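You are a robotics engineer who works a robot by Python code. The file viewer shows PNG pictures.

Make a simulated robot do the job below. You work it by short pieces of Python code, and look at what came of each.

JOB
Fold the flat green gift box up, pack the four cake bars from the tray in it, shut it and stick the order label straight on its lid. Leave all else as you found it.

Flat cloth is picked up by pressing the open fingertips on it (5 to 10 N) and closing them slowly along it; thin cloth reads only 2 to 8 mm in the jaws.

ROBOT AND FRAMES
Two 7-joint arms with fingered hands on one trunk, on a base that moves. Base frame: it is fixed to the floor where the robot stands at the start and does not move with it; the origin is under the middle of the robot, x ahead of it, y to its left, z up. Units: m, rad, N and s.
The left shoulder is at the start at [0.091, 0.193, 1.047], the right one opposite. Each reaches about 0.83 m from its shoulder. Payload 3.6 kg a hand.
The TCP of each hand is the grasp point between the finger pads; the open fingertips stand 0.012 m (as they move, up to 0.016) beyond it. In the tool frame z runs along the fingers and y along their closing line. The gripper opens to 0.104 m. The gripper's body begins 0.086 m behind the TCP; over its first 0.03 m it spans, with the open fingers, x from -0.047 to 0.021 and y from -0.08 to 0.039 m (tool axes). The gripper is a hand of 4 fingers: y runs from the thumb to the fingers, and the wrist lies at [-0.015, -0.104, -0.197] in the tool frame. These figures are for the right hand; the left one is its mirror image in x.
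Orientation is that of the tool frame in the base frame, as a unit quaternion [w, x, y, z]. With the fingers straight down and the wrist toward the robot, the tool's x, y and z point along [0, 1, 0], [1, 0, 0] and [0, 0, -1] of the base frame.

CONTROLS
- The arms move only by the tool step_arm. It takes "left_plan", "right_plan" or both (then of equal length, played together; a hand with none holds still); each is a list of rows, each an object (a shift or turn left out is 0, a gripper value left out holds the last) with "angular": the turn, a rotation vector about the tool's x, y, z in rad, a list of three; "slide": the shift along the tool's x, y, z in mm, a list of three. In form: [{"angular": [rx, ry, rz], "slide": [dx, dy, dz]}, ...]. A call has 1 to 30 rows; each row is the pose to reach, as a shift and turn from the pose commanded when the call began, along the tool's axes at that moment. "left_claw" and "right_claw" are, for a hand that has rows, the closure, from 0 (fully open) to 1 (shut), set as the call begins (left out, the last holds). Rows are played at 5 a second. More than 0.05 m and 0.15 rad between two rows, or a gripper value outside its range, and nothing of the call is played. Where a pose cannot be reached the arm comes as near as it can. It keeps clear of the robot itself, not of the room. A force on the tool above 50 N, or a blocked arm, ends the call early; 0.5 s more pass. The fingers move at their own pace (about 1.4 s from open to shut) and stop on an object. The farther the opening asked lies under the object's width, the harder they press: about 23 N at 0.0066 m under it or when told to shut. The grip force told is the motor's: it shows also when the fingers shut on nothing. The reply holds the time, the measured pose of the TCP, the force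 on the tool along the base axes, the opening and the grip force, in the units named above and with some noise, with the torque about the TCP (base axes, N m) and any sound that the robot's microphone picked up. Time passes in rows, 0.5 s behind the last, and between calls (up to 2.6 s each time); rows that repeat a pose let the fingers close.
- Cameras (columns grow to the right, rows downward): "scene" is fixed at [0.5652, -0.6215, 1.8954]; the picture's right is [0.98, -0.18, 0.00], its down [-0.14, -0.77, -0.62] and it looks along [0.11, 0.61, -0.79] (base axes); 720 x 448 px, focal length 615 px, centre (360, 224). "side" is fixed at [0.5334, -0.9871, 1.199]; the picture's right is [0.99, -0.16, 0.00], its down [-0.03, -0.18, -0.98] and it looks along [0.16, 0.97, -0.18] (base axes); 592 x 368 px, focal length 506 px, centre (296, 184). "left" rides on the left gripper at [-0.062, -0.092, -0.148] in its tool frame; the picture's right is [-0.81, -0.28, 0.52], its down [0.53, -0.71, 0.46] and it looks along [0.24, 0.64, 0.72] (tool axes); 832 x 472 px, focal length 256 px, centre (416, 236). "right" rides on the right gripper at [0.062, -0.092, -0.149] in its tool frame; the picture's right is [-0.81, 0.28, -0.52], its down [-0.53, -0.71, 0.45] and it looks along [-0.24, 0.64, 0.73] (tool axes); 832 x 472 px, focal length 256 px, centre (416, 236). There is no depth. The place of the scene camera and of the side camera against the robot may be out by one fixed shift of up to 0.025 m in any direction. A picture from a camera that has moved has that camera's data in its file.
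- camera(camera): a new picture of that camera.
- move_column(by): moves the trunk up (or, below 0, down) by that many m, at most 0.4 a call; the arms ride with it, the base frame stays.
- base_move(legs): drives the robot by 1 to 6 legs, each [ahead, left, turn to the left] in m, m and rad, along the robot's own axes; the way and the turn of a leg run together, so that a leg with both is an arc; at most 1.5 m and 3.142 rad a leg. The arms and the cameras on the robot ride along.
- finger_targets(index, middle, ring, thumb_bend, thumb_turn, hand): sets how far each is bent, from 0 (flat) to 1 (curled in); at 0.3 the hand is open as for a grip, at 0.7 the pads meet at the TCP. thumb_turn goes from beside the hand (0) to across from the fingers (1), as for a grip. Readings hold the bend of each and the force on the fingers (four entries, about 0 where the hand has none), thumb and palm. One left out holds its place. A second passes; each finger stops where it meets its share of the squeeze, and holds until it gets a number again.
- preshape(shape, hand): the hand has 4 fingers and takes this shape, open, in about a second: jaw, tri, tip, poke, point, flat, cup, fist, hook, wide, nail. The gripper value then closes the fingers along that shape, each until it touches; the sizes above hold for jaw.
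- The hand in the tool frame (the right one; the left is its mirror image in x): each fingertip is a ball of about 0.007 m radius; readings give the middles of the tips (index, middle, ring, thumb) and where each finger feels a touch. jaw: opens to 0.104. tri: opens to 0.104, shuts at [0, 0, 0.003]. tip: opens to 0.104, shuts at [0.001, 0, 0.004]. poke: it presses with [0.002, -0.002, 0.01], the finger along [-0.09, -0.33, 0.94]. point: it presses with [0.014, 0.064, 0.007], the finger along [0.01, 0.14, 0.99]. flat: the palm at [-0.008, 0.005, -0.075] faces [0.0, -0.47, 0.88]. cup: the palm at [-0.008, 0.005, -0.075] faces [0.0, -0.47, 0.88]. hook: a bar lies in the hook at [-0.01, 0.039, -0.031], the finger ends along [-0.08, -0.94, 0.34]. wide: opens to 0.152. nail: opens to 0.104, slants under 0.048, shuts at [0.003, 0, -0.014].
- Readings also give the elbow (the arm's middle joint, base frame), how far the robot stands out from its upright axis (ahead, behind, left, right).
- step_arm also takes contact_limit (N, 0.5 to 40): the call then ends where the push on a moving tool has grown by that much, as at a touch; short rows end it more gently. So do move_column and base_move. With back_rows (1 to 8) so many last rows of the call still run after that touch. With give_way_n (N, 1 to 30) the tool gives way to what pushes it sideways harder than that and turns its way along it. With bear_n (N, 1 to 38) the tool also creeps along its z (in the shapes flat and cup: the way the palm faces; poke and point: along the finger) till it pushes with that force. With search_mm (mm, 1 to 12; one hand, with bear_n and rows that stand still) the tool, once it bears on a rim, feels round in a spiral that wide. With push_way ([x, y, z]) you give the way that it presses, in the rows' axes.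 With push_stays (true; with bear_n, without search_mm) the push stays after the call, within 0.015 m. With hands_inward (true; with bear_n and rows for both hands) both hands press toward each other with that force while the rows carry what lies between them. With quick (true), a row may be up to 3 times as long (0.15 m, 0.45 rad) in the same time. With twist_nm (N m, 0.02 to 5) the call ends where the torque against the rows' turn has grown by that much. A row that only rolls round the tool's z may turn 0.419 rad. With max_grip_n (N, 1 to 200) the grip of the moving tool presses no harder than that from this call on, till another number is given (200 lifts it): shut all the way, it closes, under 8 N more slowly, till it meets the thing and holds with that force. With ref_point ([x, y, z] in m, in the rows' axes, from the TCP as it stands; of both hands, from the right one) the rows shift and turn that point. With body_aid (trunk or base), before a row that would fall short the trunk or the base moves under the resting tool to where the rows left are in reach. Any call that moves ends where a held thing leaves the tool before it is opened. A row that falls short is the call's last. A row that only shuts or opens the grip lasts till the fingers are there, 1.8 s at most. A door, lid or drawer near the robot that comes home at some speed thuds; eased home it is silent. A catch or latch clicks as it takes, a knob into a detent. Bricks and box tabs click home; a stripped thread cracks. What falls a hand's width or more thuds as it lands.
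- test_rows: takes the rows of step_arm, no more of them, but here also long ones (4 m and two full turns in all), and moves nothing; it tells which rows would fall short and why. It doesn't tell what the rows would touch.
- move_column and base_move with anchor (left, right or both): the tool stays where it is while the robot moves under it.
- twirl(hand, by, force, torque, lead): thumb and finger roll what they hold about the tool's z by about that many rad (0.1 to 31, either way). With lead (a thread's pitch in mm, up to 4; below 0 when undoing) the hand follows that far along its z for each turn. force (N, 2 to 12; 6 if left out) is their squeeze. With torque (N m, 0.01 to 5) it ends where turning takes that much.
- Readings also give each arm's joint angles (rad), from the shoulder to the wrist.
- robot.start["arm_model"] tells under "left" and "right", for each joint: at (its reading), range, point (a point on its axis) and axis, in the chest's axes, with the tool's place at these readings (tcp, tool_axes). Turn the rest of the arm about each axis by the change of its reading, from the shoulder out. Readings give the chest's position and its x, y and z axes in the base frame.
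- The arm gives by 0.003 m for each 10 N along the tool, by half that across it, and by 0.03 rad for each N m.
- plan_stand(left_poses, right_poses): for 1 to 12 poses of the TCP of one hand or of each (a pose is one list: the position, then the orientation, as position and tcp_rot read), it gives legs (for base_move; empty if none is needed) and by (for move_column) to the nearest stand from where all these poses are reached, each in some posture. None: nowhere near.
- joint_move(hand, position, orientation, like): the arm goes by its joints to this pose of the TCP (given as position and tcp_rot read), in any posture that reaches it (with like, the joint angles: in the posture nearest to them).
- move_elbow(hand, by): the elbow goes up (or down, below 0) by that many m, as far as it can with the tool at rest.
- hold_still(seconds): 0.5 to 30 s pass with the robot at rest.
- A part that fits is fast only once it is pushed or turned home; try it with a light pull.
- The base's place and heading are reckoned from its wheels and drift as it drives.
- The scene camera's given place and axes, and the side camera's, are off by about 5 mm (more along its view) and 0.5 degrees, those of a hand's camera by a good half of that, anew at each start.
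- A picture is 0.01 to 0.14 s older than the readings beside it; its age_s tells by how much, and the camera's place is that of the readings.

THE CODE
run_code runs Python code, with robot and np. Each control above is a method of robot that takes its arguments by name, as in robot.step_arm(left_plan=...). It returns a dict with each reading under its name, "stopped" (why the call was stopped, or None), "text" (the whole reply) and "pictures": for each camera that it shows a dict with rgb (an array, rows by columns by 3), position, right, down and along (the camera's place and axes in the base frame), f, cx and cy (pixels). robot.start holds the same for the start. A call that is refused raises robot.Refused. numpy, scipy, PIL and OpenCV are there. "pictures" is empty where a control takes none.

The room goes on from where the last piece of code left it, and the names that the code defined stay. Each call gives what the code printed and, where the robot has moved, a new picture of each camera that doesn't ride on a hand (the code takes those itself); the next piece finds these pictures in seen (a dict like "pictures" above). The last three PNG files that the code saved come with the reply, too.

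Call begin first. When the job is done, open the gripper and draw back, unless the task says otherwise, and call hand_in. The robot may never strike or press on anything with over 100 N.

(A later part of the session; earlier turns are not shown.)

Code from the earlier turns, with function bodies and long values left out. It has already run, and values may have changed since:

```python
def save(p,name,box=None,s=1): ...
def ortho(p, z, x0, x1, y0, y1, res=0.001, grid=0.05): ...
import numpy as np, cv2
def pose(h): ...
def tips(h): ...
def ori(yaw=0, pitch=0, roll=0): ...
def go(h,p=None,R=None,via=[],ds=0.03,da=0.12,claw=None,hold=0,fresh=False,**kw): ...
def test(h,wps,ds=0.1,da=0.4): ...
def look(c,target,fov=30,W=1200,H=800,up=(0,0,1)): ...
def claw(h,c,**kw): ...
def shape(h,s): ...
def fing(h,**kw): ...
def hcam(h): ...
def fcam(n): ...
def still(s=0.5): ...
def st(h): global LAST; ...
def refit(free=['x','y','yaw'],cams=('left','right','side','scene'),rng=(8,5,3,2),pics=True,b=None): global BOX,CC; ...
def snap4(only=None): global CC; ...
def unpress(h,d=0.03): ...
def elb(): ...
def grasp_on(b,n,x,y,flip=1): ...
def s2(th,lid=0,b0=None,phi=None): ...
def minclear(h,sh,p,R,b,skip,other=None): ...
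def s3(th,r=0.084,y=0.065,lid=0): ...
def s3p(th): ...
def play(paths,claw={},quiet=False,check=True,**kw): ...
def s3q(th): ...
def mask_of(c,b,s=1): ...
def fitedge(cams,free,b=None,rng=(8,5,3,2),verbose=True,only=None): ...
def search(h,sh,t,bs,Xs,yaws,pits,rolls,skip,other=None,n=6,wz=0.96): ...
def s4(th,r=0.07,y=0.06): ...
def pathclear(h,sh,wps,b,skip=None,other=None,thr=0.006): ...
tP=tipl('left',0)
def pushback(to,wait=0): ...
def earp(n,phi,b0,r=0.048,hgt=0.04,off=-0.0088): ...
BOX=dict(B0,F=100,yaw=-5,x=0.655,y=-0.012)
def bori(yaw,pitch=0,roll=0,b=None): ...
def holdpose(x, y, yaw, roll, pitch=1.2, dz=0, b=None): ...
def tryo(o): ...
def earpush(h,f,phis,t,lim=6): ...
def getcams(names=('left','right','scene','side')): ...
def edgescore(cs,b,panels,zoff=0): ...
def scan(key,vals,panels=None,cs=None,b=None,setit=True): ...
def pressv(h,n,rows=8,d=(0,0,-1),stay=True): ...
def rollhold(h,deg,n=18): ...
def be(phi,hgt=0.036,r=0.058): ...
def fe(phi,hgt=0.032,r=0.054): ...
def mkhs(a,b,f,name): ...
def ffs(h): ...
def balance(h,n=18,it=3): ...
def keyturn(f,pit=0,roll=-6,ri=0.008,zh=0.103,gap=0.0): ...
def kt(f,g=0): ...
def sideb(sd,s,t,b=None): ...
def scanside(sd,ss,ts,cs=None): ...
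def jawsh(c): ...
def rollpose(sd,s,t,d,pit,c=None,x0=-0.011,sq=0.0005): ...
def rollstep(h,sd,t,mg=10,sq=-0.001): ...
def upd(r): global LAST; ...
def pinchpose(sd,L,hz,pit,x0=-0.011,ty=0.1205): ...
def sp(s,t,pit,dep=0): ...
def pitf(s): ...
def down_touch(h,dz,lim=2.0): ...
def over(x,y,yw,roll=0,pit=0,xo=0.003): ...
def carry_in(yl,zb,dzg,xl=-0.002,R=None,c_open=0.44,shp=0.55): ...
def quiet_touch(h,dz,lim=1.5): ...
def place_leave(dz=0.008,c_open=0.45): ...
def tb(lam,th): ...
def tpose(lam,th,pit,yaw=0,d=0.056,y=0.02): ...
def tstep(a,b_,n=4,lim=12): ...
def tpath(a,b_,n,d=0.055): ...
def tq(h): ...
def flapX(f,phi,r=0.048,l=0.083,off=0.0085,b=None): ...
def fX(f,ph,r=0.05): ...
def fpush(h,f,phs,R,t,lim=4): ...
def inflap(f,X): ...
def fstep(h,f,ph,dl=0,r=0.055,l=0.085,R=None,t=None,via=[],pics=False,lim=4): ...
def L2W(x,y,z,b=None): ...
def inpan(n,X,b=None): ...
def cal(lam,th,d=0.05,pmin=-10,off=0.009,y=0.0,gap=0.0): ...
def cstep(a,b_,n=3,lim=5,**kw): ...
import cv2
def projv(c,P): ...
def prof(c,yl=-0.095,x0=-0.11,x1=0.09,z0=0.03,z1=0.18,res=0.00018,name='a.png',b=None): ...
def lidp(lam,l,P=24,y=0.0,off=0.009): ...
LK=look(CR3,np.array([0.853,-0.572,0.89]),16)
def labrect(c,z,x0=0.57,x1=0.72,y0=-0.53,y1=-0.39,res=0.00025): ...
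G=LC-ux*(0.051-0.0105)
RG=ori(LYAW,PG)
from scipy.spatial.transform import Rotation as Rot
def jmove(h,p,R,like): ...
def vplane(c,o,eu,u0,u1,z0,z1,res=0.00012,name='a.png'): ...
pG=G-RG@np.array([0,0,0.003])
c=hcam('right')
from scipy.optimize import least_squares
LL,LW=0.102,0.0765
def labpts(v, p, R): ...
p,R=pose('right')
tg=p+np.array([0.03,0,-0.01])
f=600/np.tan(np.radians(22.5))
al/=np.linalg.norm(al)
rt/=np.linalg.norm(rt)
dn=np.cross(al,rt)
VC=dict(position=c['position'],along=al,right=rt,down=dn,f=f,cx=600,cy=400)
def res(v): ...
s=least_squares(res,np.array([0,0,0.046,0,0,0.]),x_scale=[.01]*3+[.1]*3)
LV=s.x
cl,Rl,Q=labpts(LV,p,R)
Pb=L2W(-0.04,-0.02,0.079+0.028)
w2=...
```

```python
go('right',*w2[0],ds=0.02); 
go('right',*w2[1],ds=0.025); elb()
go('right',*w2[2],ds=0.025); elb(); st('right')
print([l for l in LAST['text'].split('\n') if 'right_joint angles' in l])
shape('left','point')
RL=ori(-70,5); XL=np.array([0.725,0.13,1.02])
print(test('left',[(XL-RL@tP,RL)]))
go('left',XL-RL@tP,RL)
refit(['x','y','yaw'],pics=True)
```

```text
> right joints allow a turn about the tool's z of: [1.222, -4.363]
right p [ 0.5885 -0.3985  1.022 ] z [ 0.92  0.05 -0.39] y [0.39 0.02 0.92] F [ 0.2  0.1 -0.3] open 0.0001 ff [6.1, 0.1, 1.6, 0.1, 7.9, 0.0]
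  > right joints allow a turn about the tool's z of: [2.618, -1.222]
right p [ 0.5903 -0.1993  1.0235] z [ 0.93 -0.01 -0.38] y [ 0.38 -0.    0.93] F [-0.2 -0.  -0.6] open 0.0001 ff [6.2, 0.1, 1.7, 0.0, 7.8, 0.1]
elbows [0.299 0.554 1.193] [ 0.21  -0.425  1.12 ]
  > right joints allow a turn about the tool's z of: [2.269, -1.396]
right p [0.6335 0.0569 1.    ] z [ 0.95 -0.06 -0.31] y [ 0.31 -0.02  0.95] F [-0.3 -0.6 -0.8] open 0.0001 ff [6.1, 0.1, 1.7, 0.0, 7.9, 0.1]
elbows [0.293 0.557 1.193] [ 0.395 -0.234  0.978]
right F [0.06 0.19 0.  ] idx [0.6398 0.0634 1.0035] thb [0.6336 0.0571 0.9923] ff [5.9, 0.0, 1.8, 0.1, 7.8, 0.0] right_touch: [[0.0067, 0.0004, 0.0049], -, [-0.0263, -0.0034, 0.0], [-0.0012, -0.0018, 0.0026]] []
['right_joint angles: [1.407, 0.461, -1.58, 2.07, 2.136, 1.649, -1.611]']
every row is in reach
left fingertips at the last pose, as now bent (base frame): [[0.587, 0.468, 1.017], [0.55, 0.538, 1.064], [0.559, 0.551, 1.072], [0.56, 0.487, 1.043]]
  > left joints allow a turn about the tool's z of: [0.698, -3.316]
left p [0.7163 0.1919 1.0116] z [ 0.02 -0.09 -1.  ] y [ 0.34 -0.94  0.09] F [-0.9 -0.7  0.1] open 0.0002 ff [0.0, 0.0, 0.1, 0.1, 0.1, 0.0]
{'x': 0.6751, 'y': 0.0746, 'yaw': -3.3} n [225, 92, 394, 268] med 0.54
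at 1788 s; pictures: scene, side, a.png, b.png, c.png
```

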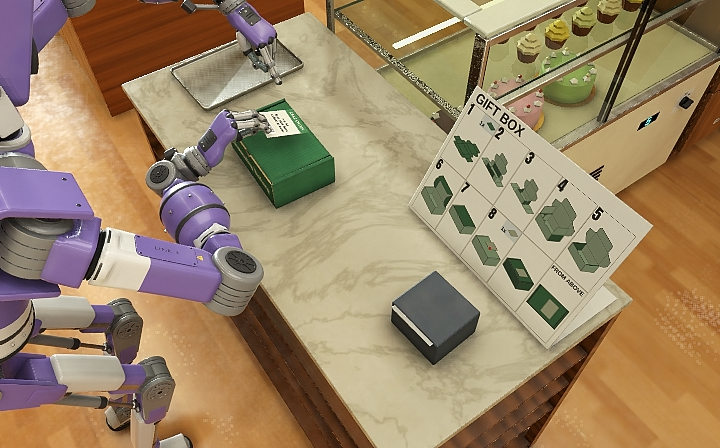

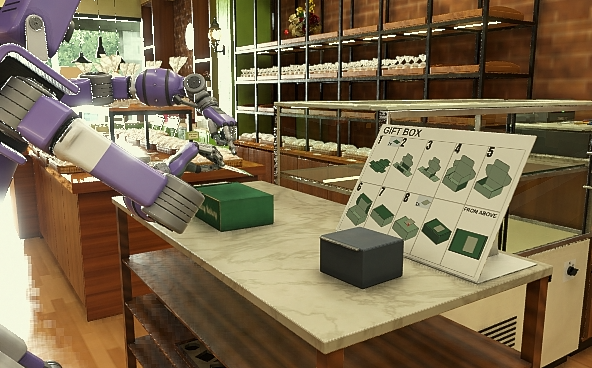

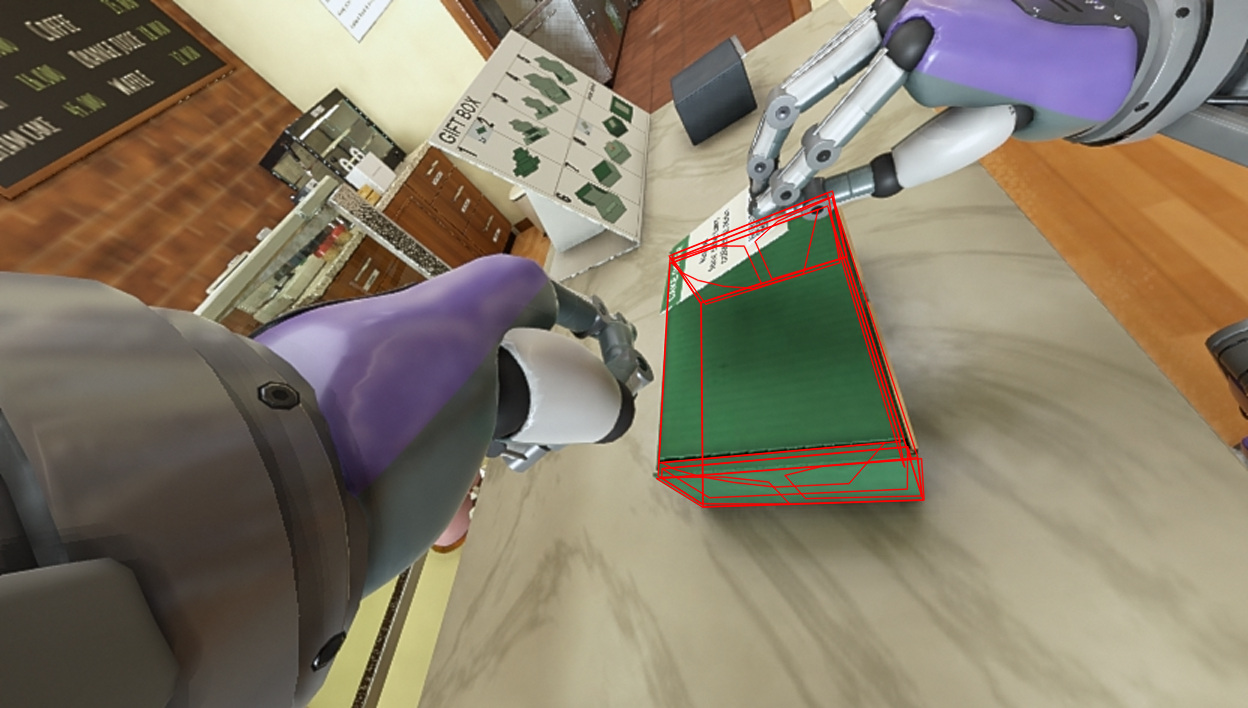

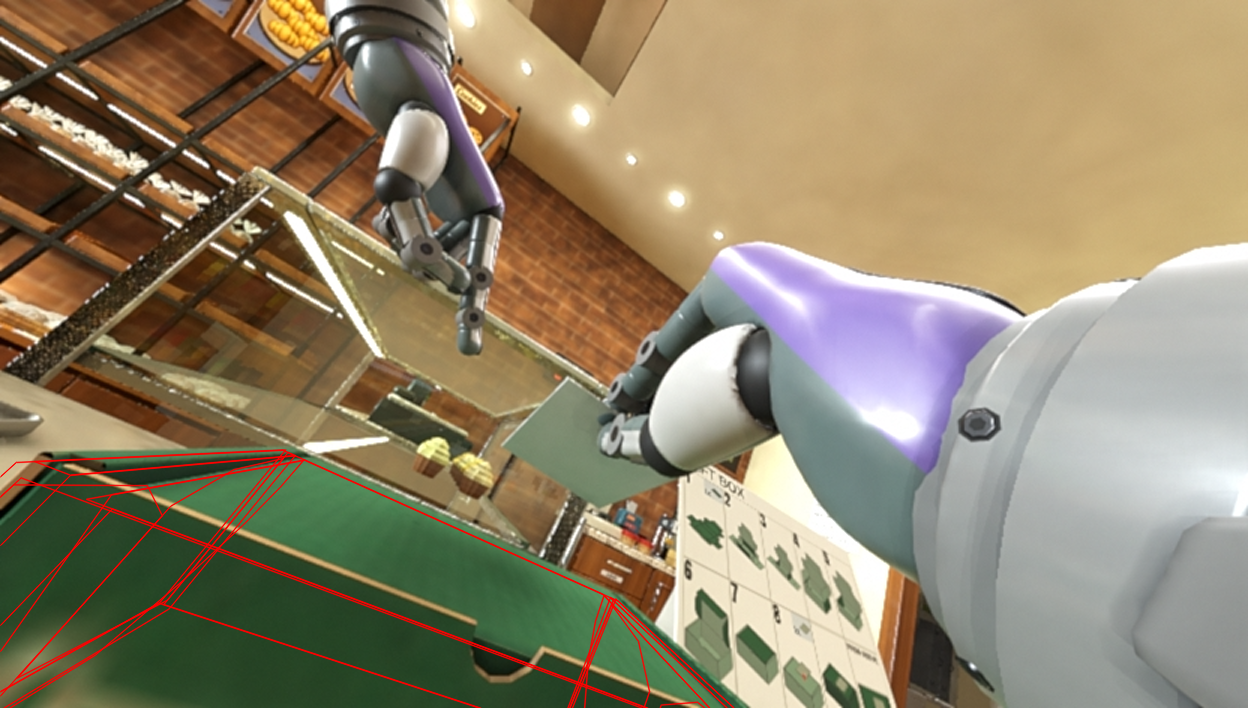

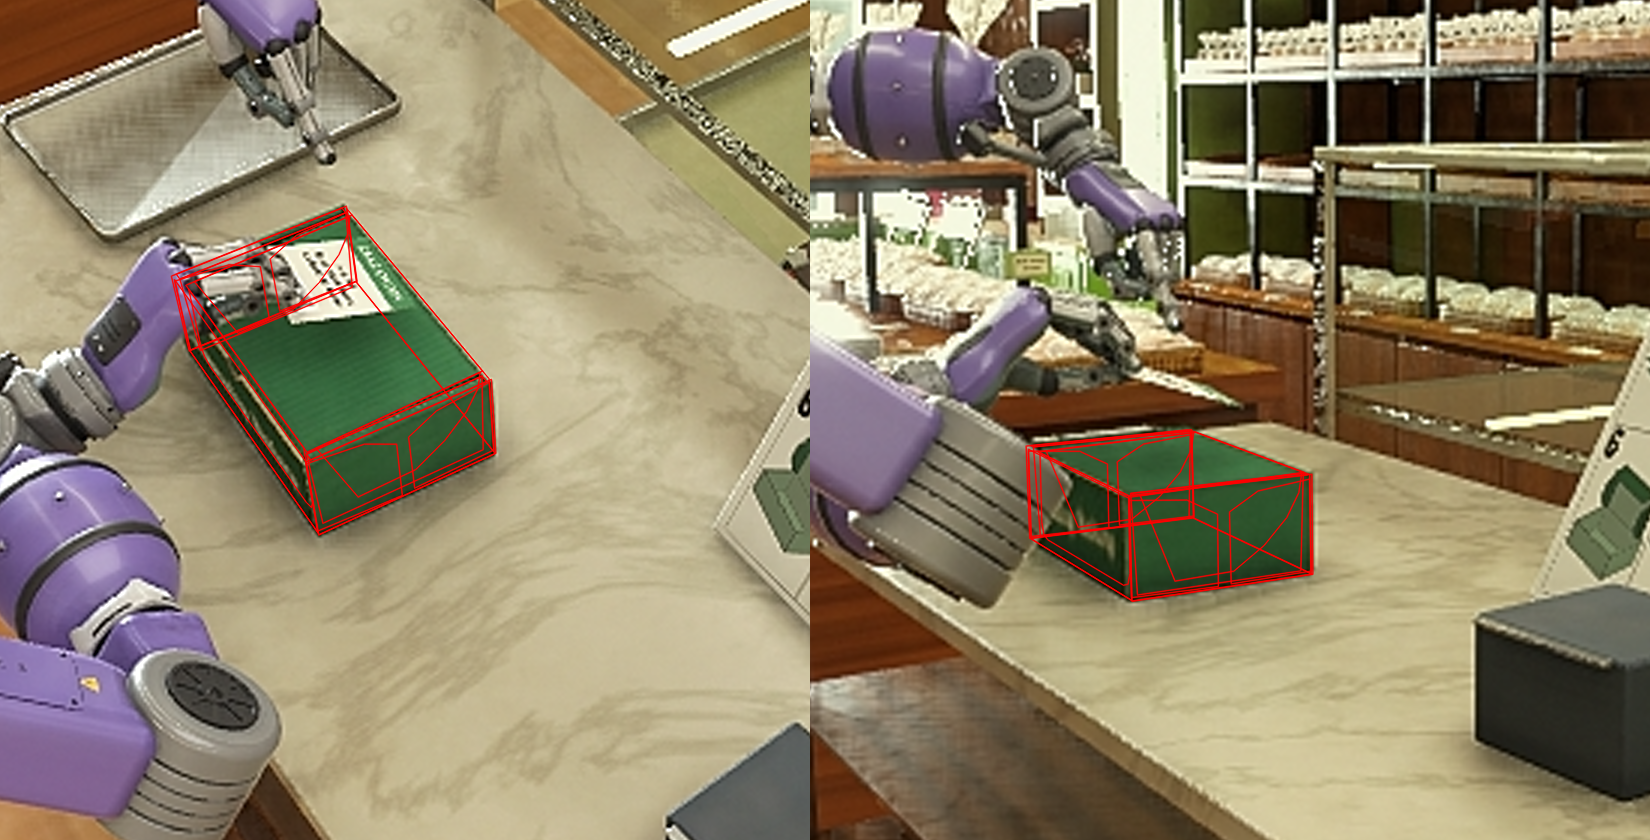

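```python
import inspect
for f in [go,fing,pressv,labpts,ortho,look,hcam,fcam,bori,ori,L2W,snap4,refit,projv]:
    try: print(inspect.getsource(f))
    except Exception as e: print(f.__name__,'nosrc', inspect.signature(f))
print(BOX if 'BOX' in globals() else None)
print(LV)
print(pose('right'),pose('left'))
snap4()
```

```text
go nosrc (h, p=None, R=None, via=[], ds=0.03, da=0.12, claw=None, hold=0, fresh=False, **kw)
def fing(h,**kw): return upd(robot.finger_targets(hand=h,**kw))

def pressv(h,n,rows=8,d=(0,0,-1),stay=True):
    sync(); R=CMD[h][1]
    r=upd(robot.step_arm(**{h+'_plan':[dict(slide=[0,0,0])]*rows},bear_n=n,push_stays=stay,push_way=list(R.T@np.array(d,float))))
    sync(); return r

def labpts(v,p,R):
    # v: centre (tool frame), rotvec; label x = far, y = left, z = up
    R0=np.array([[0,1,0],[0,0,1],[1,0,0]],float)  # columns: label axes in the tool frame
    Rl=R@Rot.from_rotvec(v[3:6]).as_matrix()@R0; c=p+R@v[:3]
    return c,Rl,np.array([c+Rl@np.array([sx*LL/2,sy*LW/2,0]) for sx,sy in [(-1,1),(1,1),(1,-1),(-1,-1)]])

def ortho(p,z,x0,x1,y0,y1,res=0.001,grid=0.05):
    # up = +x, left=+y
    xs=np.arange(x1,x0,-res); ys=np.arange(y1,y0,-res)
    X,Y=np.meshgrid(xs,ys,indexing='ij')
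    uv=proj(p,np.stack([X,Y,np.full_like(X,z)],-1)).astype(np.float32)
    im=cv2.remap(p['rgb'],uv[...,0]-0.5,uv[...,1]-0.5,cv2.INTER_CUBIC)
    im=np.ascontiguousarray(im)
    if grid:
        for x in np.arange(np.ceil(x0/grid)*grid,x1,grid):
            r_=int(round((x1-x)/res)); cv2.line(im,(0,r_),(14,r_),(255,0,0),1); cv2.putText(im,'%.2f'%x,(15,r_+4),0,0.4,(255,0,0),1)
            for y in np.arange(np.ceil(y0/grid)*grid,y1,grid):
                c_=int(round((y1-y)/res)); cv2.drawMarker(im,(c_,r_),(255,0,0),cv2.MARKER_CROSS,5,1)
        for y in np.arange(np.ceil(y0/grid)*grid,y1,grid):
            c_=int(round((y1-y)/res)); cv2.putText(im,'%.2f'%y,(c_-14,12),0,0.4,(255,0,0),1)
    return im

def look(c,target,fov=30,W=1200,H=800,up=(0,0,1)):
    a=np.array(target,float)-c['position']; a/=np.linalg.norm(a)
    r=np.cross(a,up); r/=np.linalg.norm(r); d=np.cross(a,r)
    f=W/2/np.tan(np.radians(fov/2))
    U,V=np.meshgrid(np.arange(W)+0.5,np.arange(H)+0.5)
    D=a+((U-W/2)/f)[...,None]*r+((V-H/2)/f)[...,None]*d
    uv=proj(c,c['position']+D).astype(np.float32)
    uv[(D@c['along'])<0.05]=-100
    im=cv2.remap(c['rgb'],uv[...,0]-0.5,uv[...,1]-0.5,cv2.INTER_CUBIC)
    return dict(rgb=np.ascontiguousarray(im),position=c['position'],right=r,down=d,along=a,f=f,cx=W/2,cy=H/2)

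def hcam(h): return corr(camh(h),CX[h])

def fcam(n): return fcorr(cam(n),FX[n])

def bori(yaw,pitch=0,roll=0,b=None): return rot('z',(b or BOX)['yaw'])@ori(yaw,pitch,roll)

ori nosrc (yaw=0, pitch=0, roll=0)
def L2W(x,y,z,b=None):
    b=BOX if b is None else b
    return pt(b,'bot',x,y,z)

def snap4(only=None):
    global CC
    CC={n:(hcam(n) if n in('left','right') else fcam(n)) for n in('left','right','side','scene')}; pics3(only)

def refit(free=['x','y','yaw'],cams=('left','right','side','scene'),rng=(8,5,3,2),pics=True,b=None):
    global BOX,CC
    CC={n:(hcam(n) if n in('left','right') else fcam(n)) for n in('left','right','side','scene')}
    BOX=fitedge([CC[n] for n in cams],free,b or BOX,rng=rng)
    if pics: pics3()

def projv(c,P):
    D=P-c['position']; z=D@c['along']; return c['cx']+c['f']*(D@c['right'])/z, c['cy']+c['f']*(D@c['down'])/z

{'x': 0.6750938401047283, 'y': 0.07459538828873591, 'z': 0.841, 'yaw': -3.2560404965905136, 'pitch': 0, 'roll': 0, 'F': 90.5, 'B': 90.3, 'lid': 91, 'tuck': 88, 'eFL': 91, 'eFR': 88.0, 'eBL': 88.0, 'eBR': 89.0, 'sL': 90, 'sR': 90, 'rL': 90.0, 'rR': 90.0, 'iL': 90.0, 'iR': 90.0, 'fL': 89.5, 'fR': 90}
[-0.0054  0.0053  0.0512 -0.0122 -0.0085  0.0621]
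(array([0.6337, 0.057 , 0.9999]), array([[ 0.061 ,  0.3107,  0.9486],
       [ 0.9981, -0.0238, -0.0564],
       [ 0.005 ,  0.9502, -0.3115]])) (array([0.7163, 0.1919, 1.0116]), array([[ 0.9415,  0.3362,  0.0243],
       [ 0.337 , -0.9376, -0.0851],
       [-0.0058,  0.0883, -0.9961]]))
at 1788 s; pictures: a.png, b.png, c.png
```

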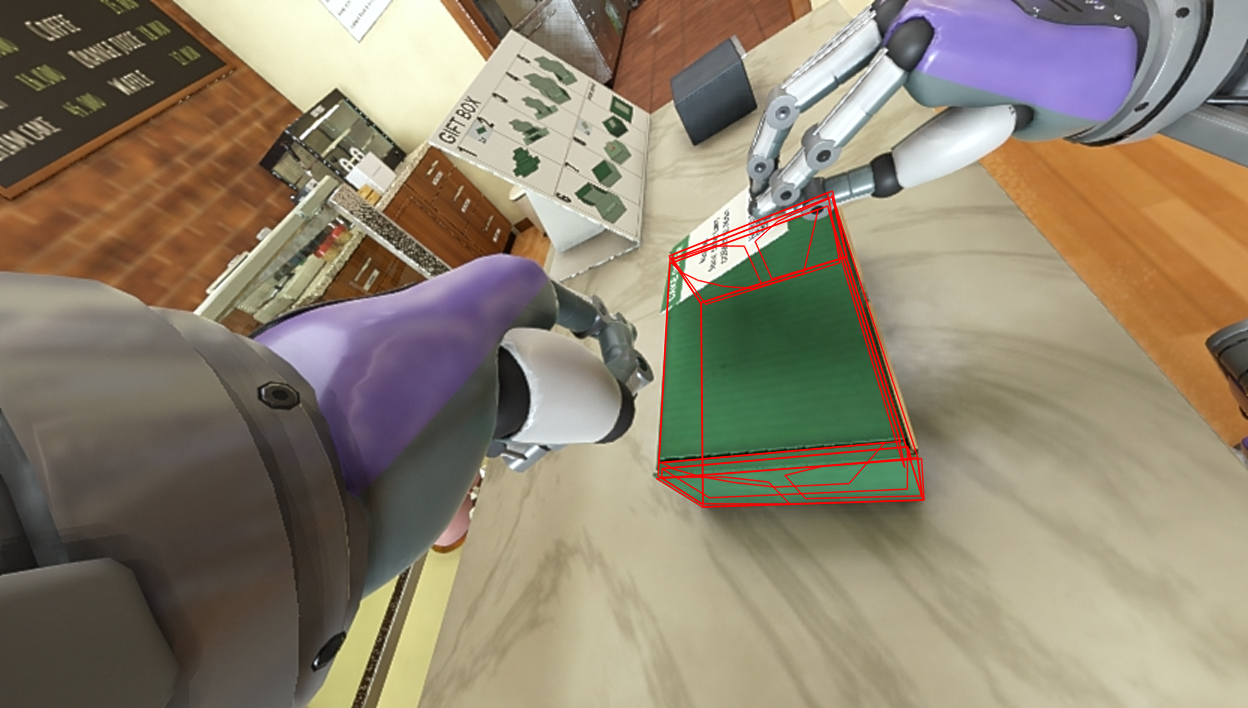

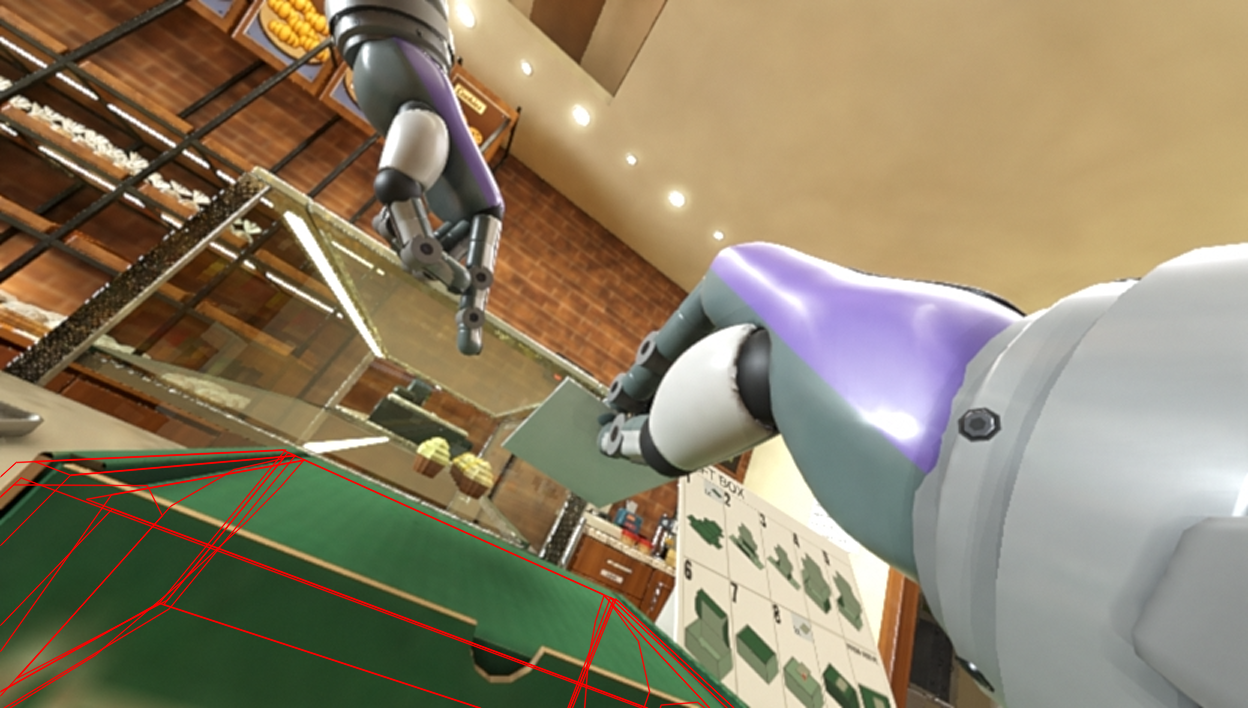

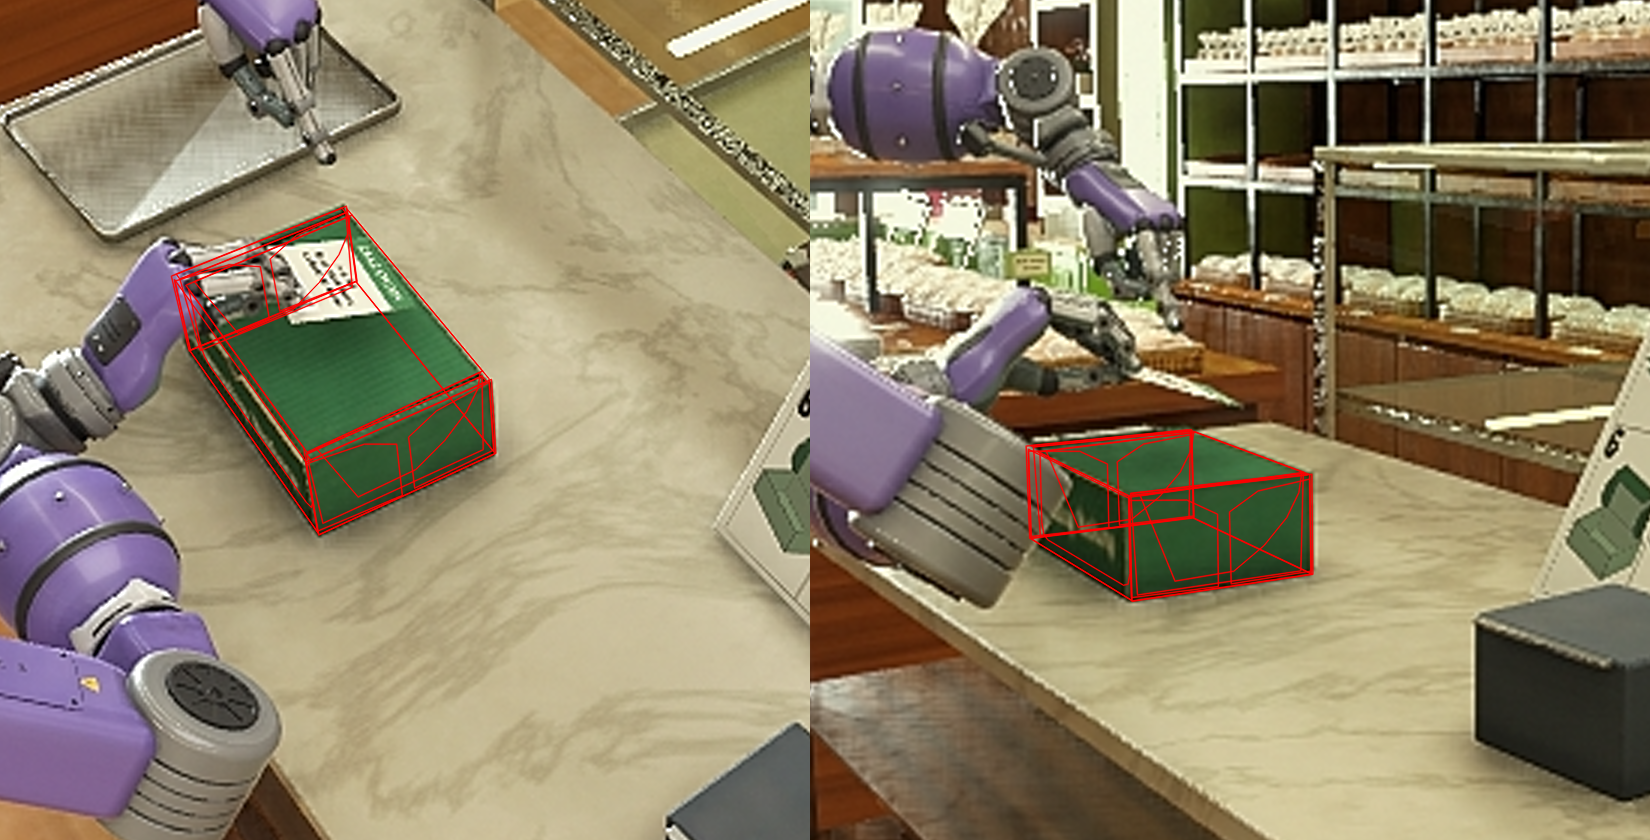

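```python
def labview(v=None,fovs=dict(left=50,right=60,scene=10,side=12),names=('left','right','scene','side'),draw=True,target=None,P=None):
    v=LV if v is None else v
    p,R=pose('right'); c,Rl,Q=labpts(v,p,R)
    if P is not None: Q=P; c=Q.mean(0)
    ims=[]
    for n in names:
        lk=look(CC[n],c if target is None else target,fovs[n],800,600)
        im=lk['rgb'].copy()
        if draw:
            u,w=projv(lk,Q)
            for k in range(4): cv2.drawMarker(im,(int(round(u[k]-.5)),int(round(w[k]-.5))),(255,0,0),cv2.MARKER_CROSS,11,1)
        ims.append(im); LK[n]=lk
    if len(ims)==4: out=np.vstack([np.hstack(ims[:2]),np.hstack(ims[2:])])
    else: out=np.hstack(ims)
    save(out,'a.png')
LK={}
labview()
p,R=pose('right'); print(labpts(LV,p,R)[2]); print(tips('right'))
```

```text
[[0.6384 0.09   1.0066]
 [0.7355 0.0833 0.976 ]
 [0.7288 0.0072 0.9713]
 [0.6317 0.0139 1.0019]]
[[0.64   0.0634 1.0035]
 [0.6374 0.0455 1.004 ]
 [0.6321 0.0289 1.0013]
 [0.6337 0.0572 0.9923]]
at 1788 s; pictures: a.png
```

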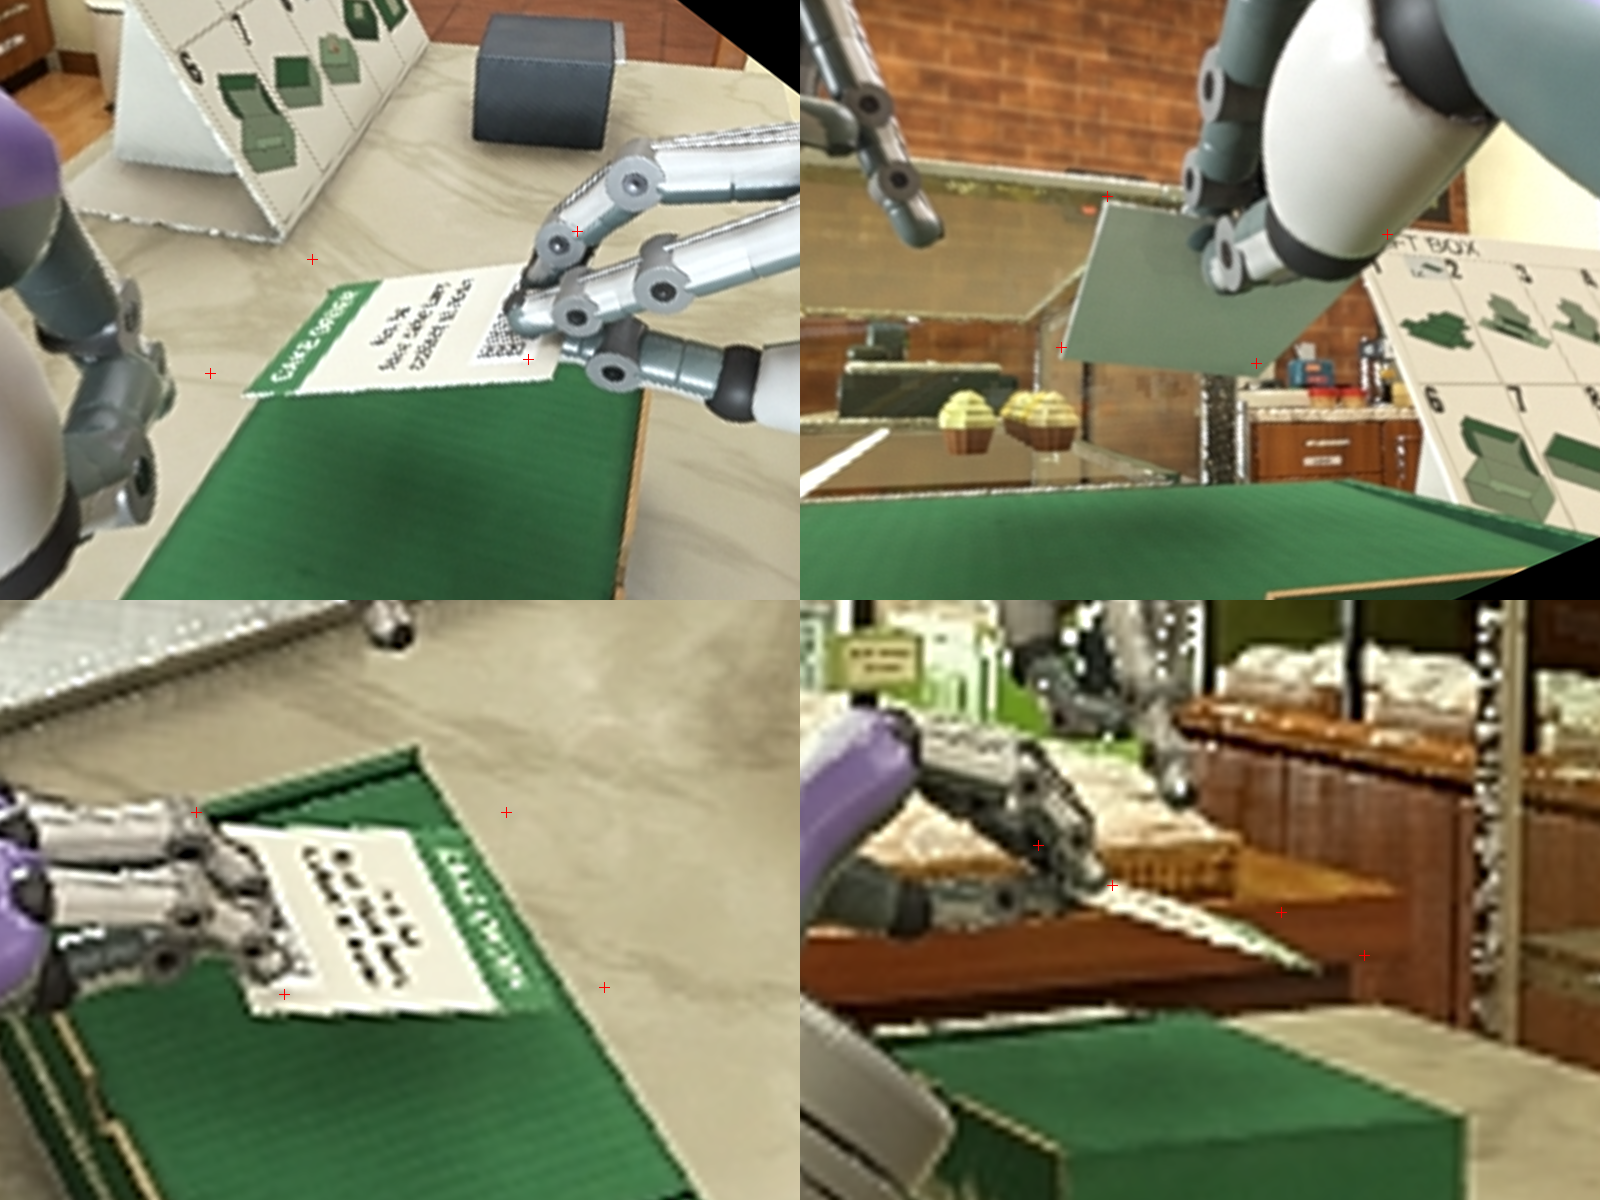

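```python
from scipy.optimize import least_squares
obs=[('left',1,(243,396)),('left',2,(329,289)),('left',0,(553,379)),('right',0,(307,203)),('right',1,(262,358)),('right',2,(455,377)),('scene',3,(250,414)),('scene',2,(556,413)),('scene',0,(218,224)),('side',2,(525,372))]
def fitlab(obs,v0,freedim=True,wts=dict(left=1,right=1,scene=0.6,side=0.5)):
    p,R=pose('right')
    def res(x):
        c,Rl,_=labpts(x[:6],p,R); L,Wd=(x[6],x[7]) if freedim else (LL,LW)
        Q=np.array([c+Rl@np.array([sx*L/2,sy*Wd/2,0]) for sx,sy in [(-1,1),(1,1),(1,-1),(-1,-1)]])
        out=[]
        for n,k,uv in obs:
            u,w=projv(LK[n],Q[k]); d=np.linalg.norm(Q[k]-LK[n]['position'])/LK[n]['f']*1000
            out+=[(u-uv[0])*d*wts[n],(w-uv[1])*d*wts[n]]
        return np.array(out)
    s=least_squares(res,np.r_[v0,LL,LW]); return s.x,res(s.x)
for fd in (True,False):
    x,r_=fitlab(obs,LV,fd); print(x,r_.round(1))
    c,Rl,Q=labpts(x[:6],*pose('right')); print(c,Rot.from_matrix(Rl).as_euler('ZYX',degrees=True)); print(Q)
LV2=x[:6]
labview(LV2)
```

```text
[-0.0024 -0.0024  0.0454  0.0107 -0.0022  0.1064  0.0964  0.0721] [-0.5 -1.   2.2 -0.3 -2.1 -0.9  0.6  0.9 -0.1  0.1 -0.6  1.4  1.9 -1.4  0.7 -1.7 -6.5  0.5  0.8  0.5]
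[0.6758 0.0522 0.9834] [-3.4964 18.7708  6.3705]
[[0.6313 0.093  1.0038]
 [0.7277 0.0871 0.971 ]
 [0.7204 0.0114 0.963 ]
 [0.624  0.0172 0.9958]]
[-0.0035 -0.0023  0.0453  0.0128 -0.0053  0.1014  0.102   0.0765] [-3.3 -0.3  1.3 -1.9  0.4 -0.5 -0.2 -1.  -1.4  1.   1.7  2.4  1.  -0.3  2.8 -0.4 -8.2 -0.2  2.6  1.1]
[0.6757 0.0511 0.9836] [-3.6811 18.8981  6.0242]
[[0.6313 0.092  1.0039]
 [0.7276 0.0858 0.9709]
 [0.7201 0.0101 0.9633]
 [0.6238 0.0163 0.9963]]
at 1788 s; pictures: a.png
```

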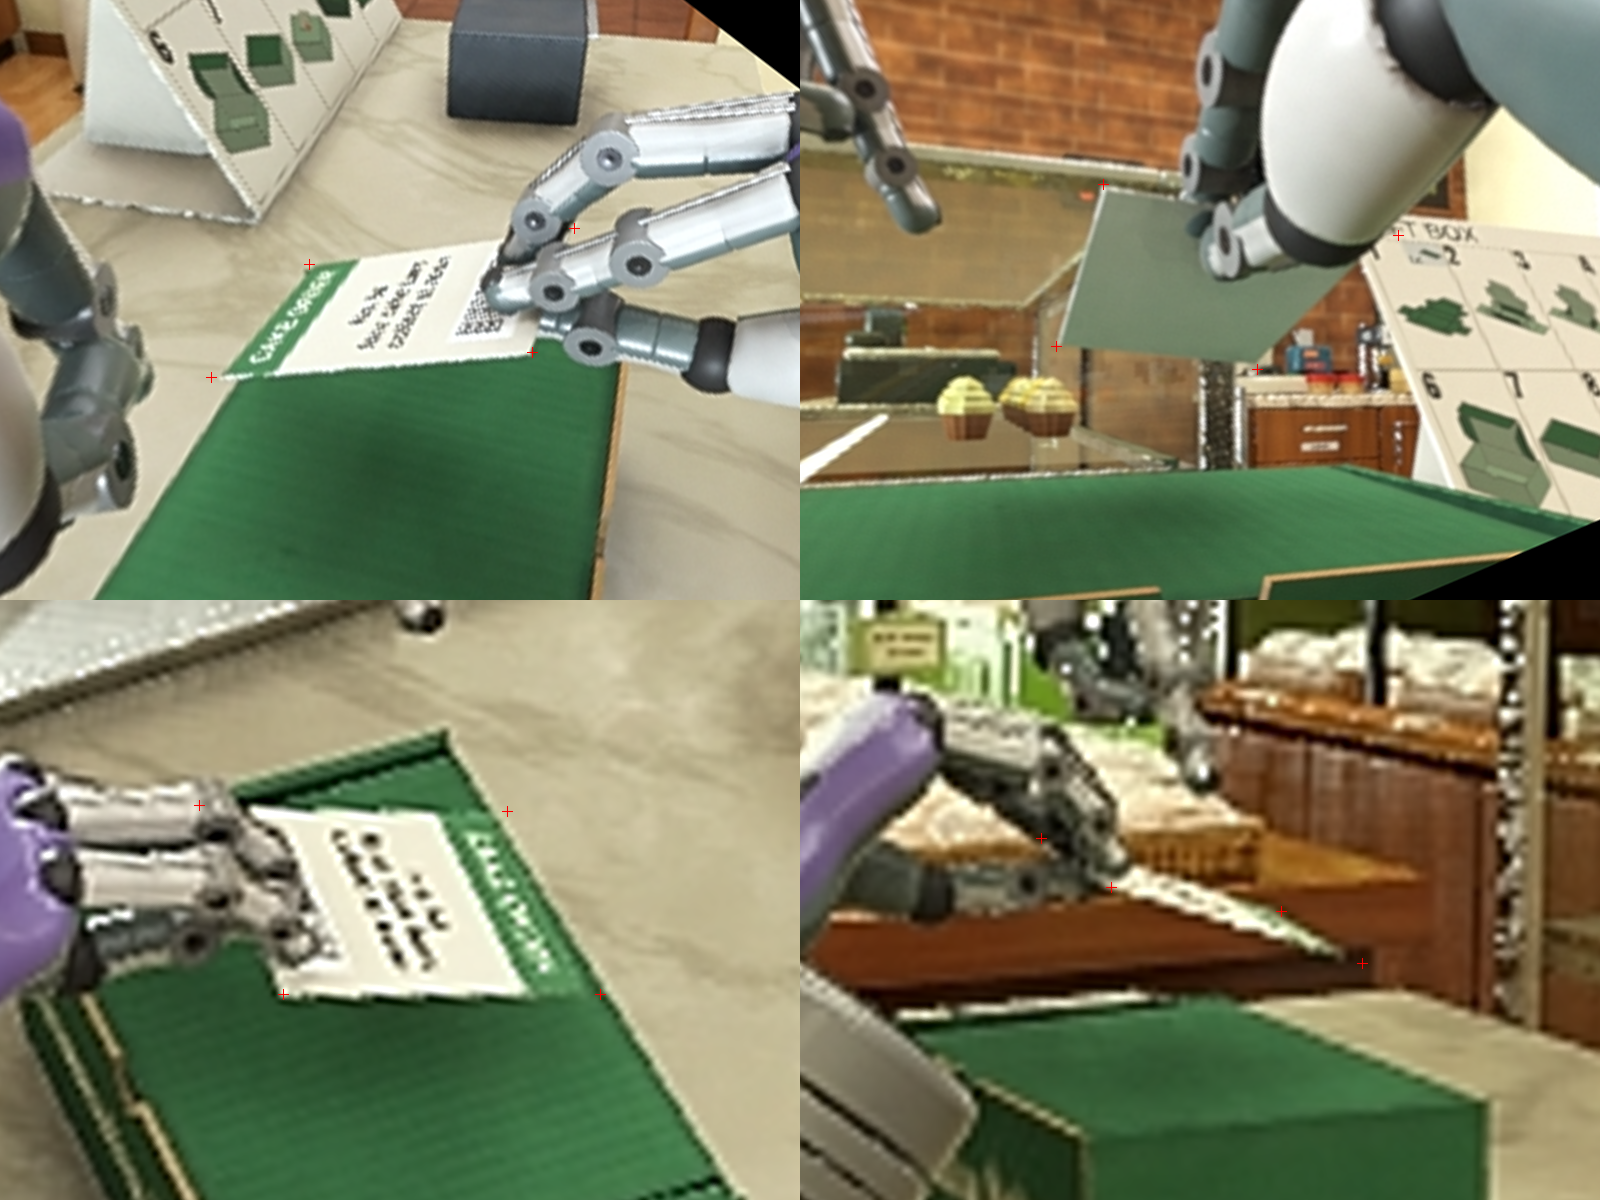

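```python
obs2=[o for o in obs if not(o[0]=='scene' and o[1]==0)]
labview(LV)  # restore the views the picks were made in
x,r_=fitlab(obs2,LV2,True); print(x,r_.round(1))
LV=x[:6].copy(); LL,LW=0.100,0.074
p,R=pose('right'); c,Rl,Q=labpts(LV,p,R); print(Rot.from_matrix(Rl).as_euler('ZYX',degrees=True))
def laypose(h,pitch=18.0,roll=0.5,xl=0.050,yl=-0.020,dyaw=0):
    p,R=pose('right'); c,Rl,Q=labpts(LV,p,R)
    Rd=Rot.from_euler('ZYX',[BOX['yaw']+dyaw,pitch,roll],degrees=True).as_matrix()
    Rn=Rd@Rl.T@R
    fe=(Q[1]+Q[2])/2; off=R.T@(fe-p)
    T=L2W(xl,yl,0.078+h)
    return T-Rn@off,Rn
for h in (0.02,0.0):
    P_,R_=laypose(h); print(P_,R_.round(3))
print(test('right',[laypose(0.02),laypose(0)]))
print(elb('right'))
```

```text
[-0.0021 -0.0029  0.0442  0.0012 -0.0021  0.1016  0.0987  0.0726] [-0.6 -0.6  2.2 -0.5  0.4  0.1  0.5  0.4 -0.6  0.1 -0.5  1.2  0.5 -1.   0.7 -1.8  0.8  0.4]
[-3.523  18.2279  6.0887]
[0.6354 0.0591 0.9706] [[ 0.026  0.311  0.95 ]
 [ 0.996  0.075 -0.052]
 [-0.088  0.947 -0.308]]
[0.6354 0.0591 0.9506] [[ 0.026  0.311  0.95 ]
 [ 0.996  0.075 -0.052]
 [-0.088  0.947 -0.308]]
every row is in reach
right fingertips at the last pose, as now bent (base frame): [[0.538, 0.375, 0.956], [0.543, 0.358, 0.958], [0.546, 0.341, 0.958], [0.535, 0.366, 0.946]]
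Traceback (most recent call last):
  File "code238", line 17, in <module>
    print(elb('right'))
          ~~~^^^^^^^^^
TypeError: elb() takes 0 positional arguments but 1 was given
at 1788 s; pictures: scene, side, a.png
```

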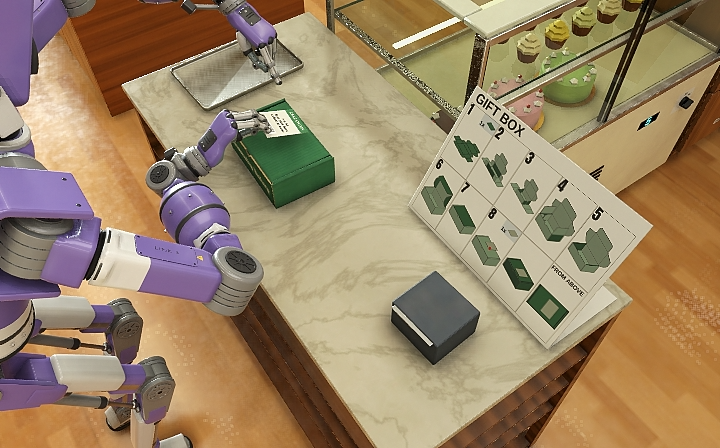

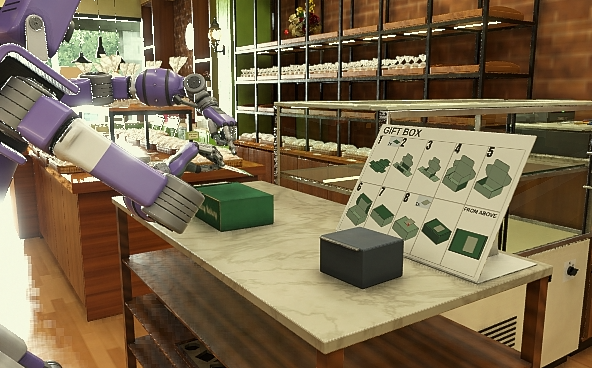

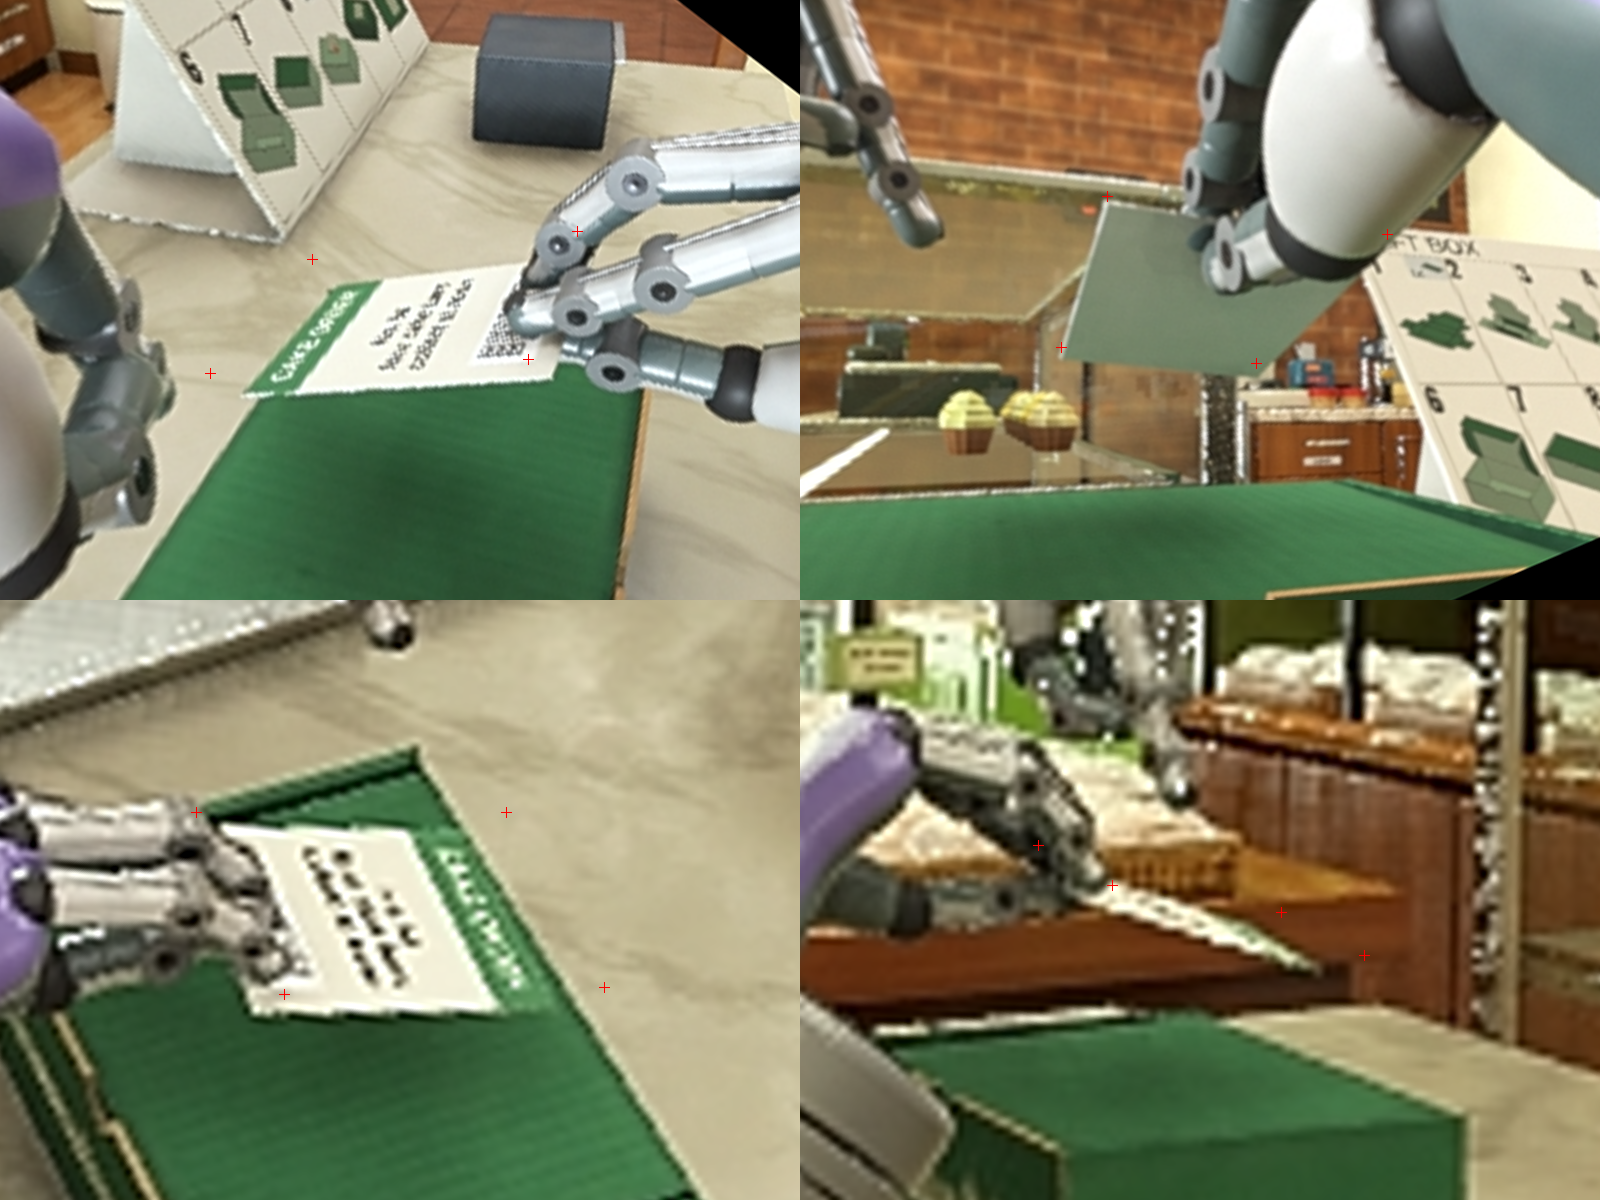

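```python
P_,R_=laypose(0.02)
r=go('right',P_,R_,ds=0.01,da=0.04,contact_limit=4)
print(r['stopped'], pose('right')[0], elb())
snap4(); labview(fovs=dict(left=55,right=80,scene=13,side=16))
```

```text
> right joints allow a turn about the tool's z of: [2.618, -1.396]
right p [0.636  0.0599 0.9725] z [ 0.95 -0.05 -0.31] y [0.32 0.07 0.95] F [0.4 0.  0.1] open 0.0001 ff [7.4, 0.0, 2.1, 0.0, 9.4, 0.1]
elbows [0.428 0.441 1.197] [ 0.393 -0.236  0.972]
None [0.636  0.0599 0.9725] None
at 1790 s; pictures: scene, side, b.png, c.png, a.png
```

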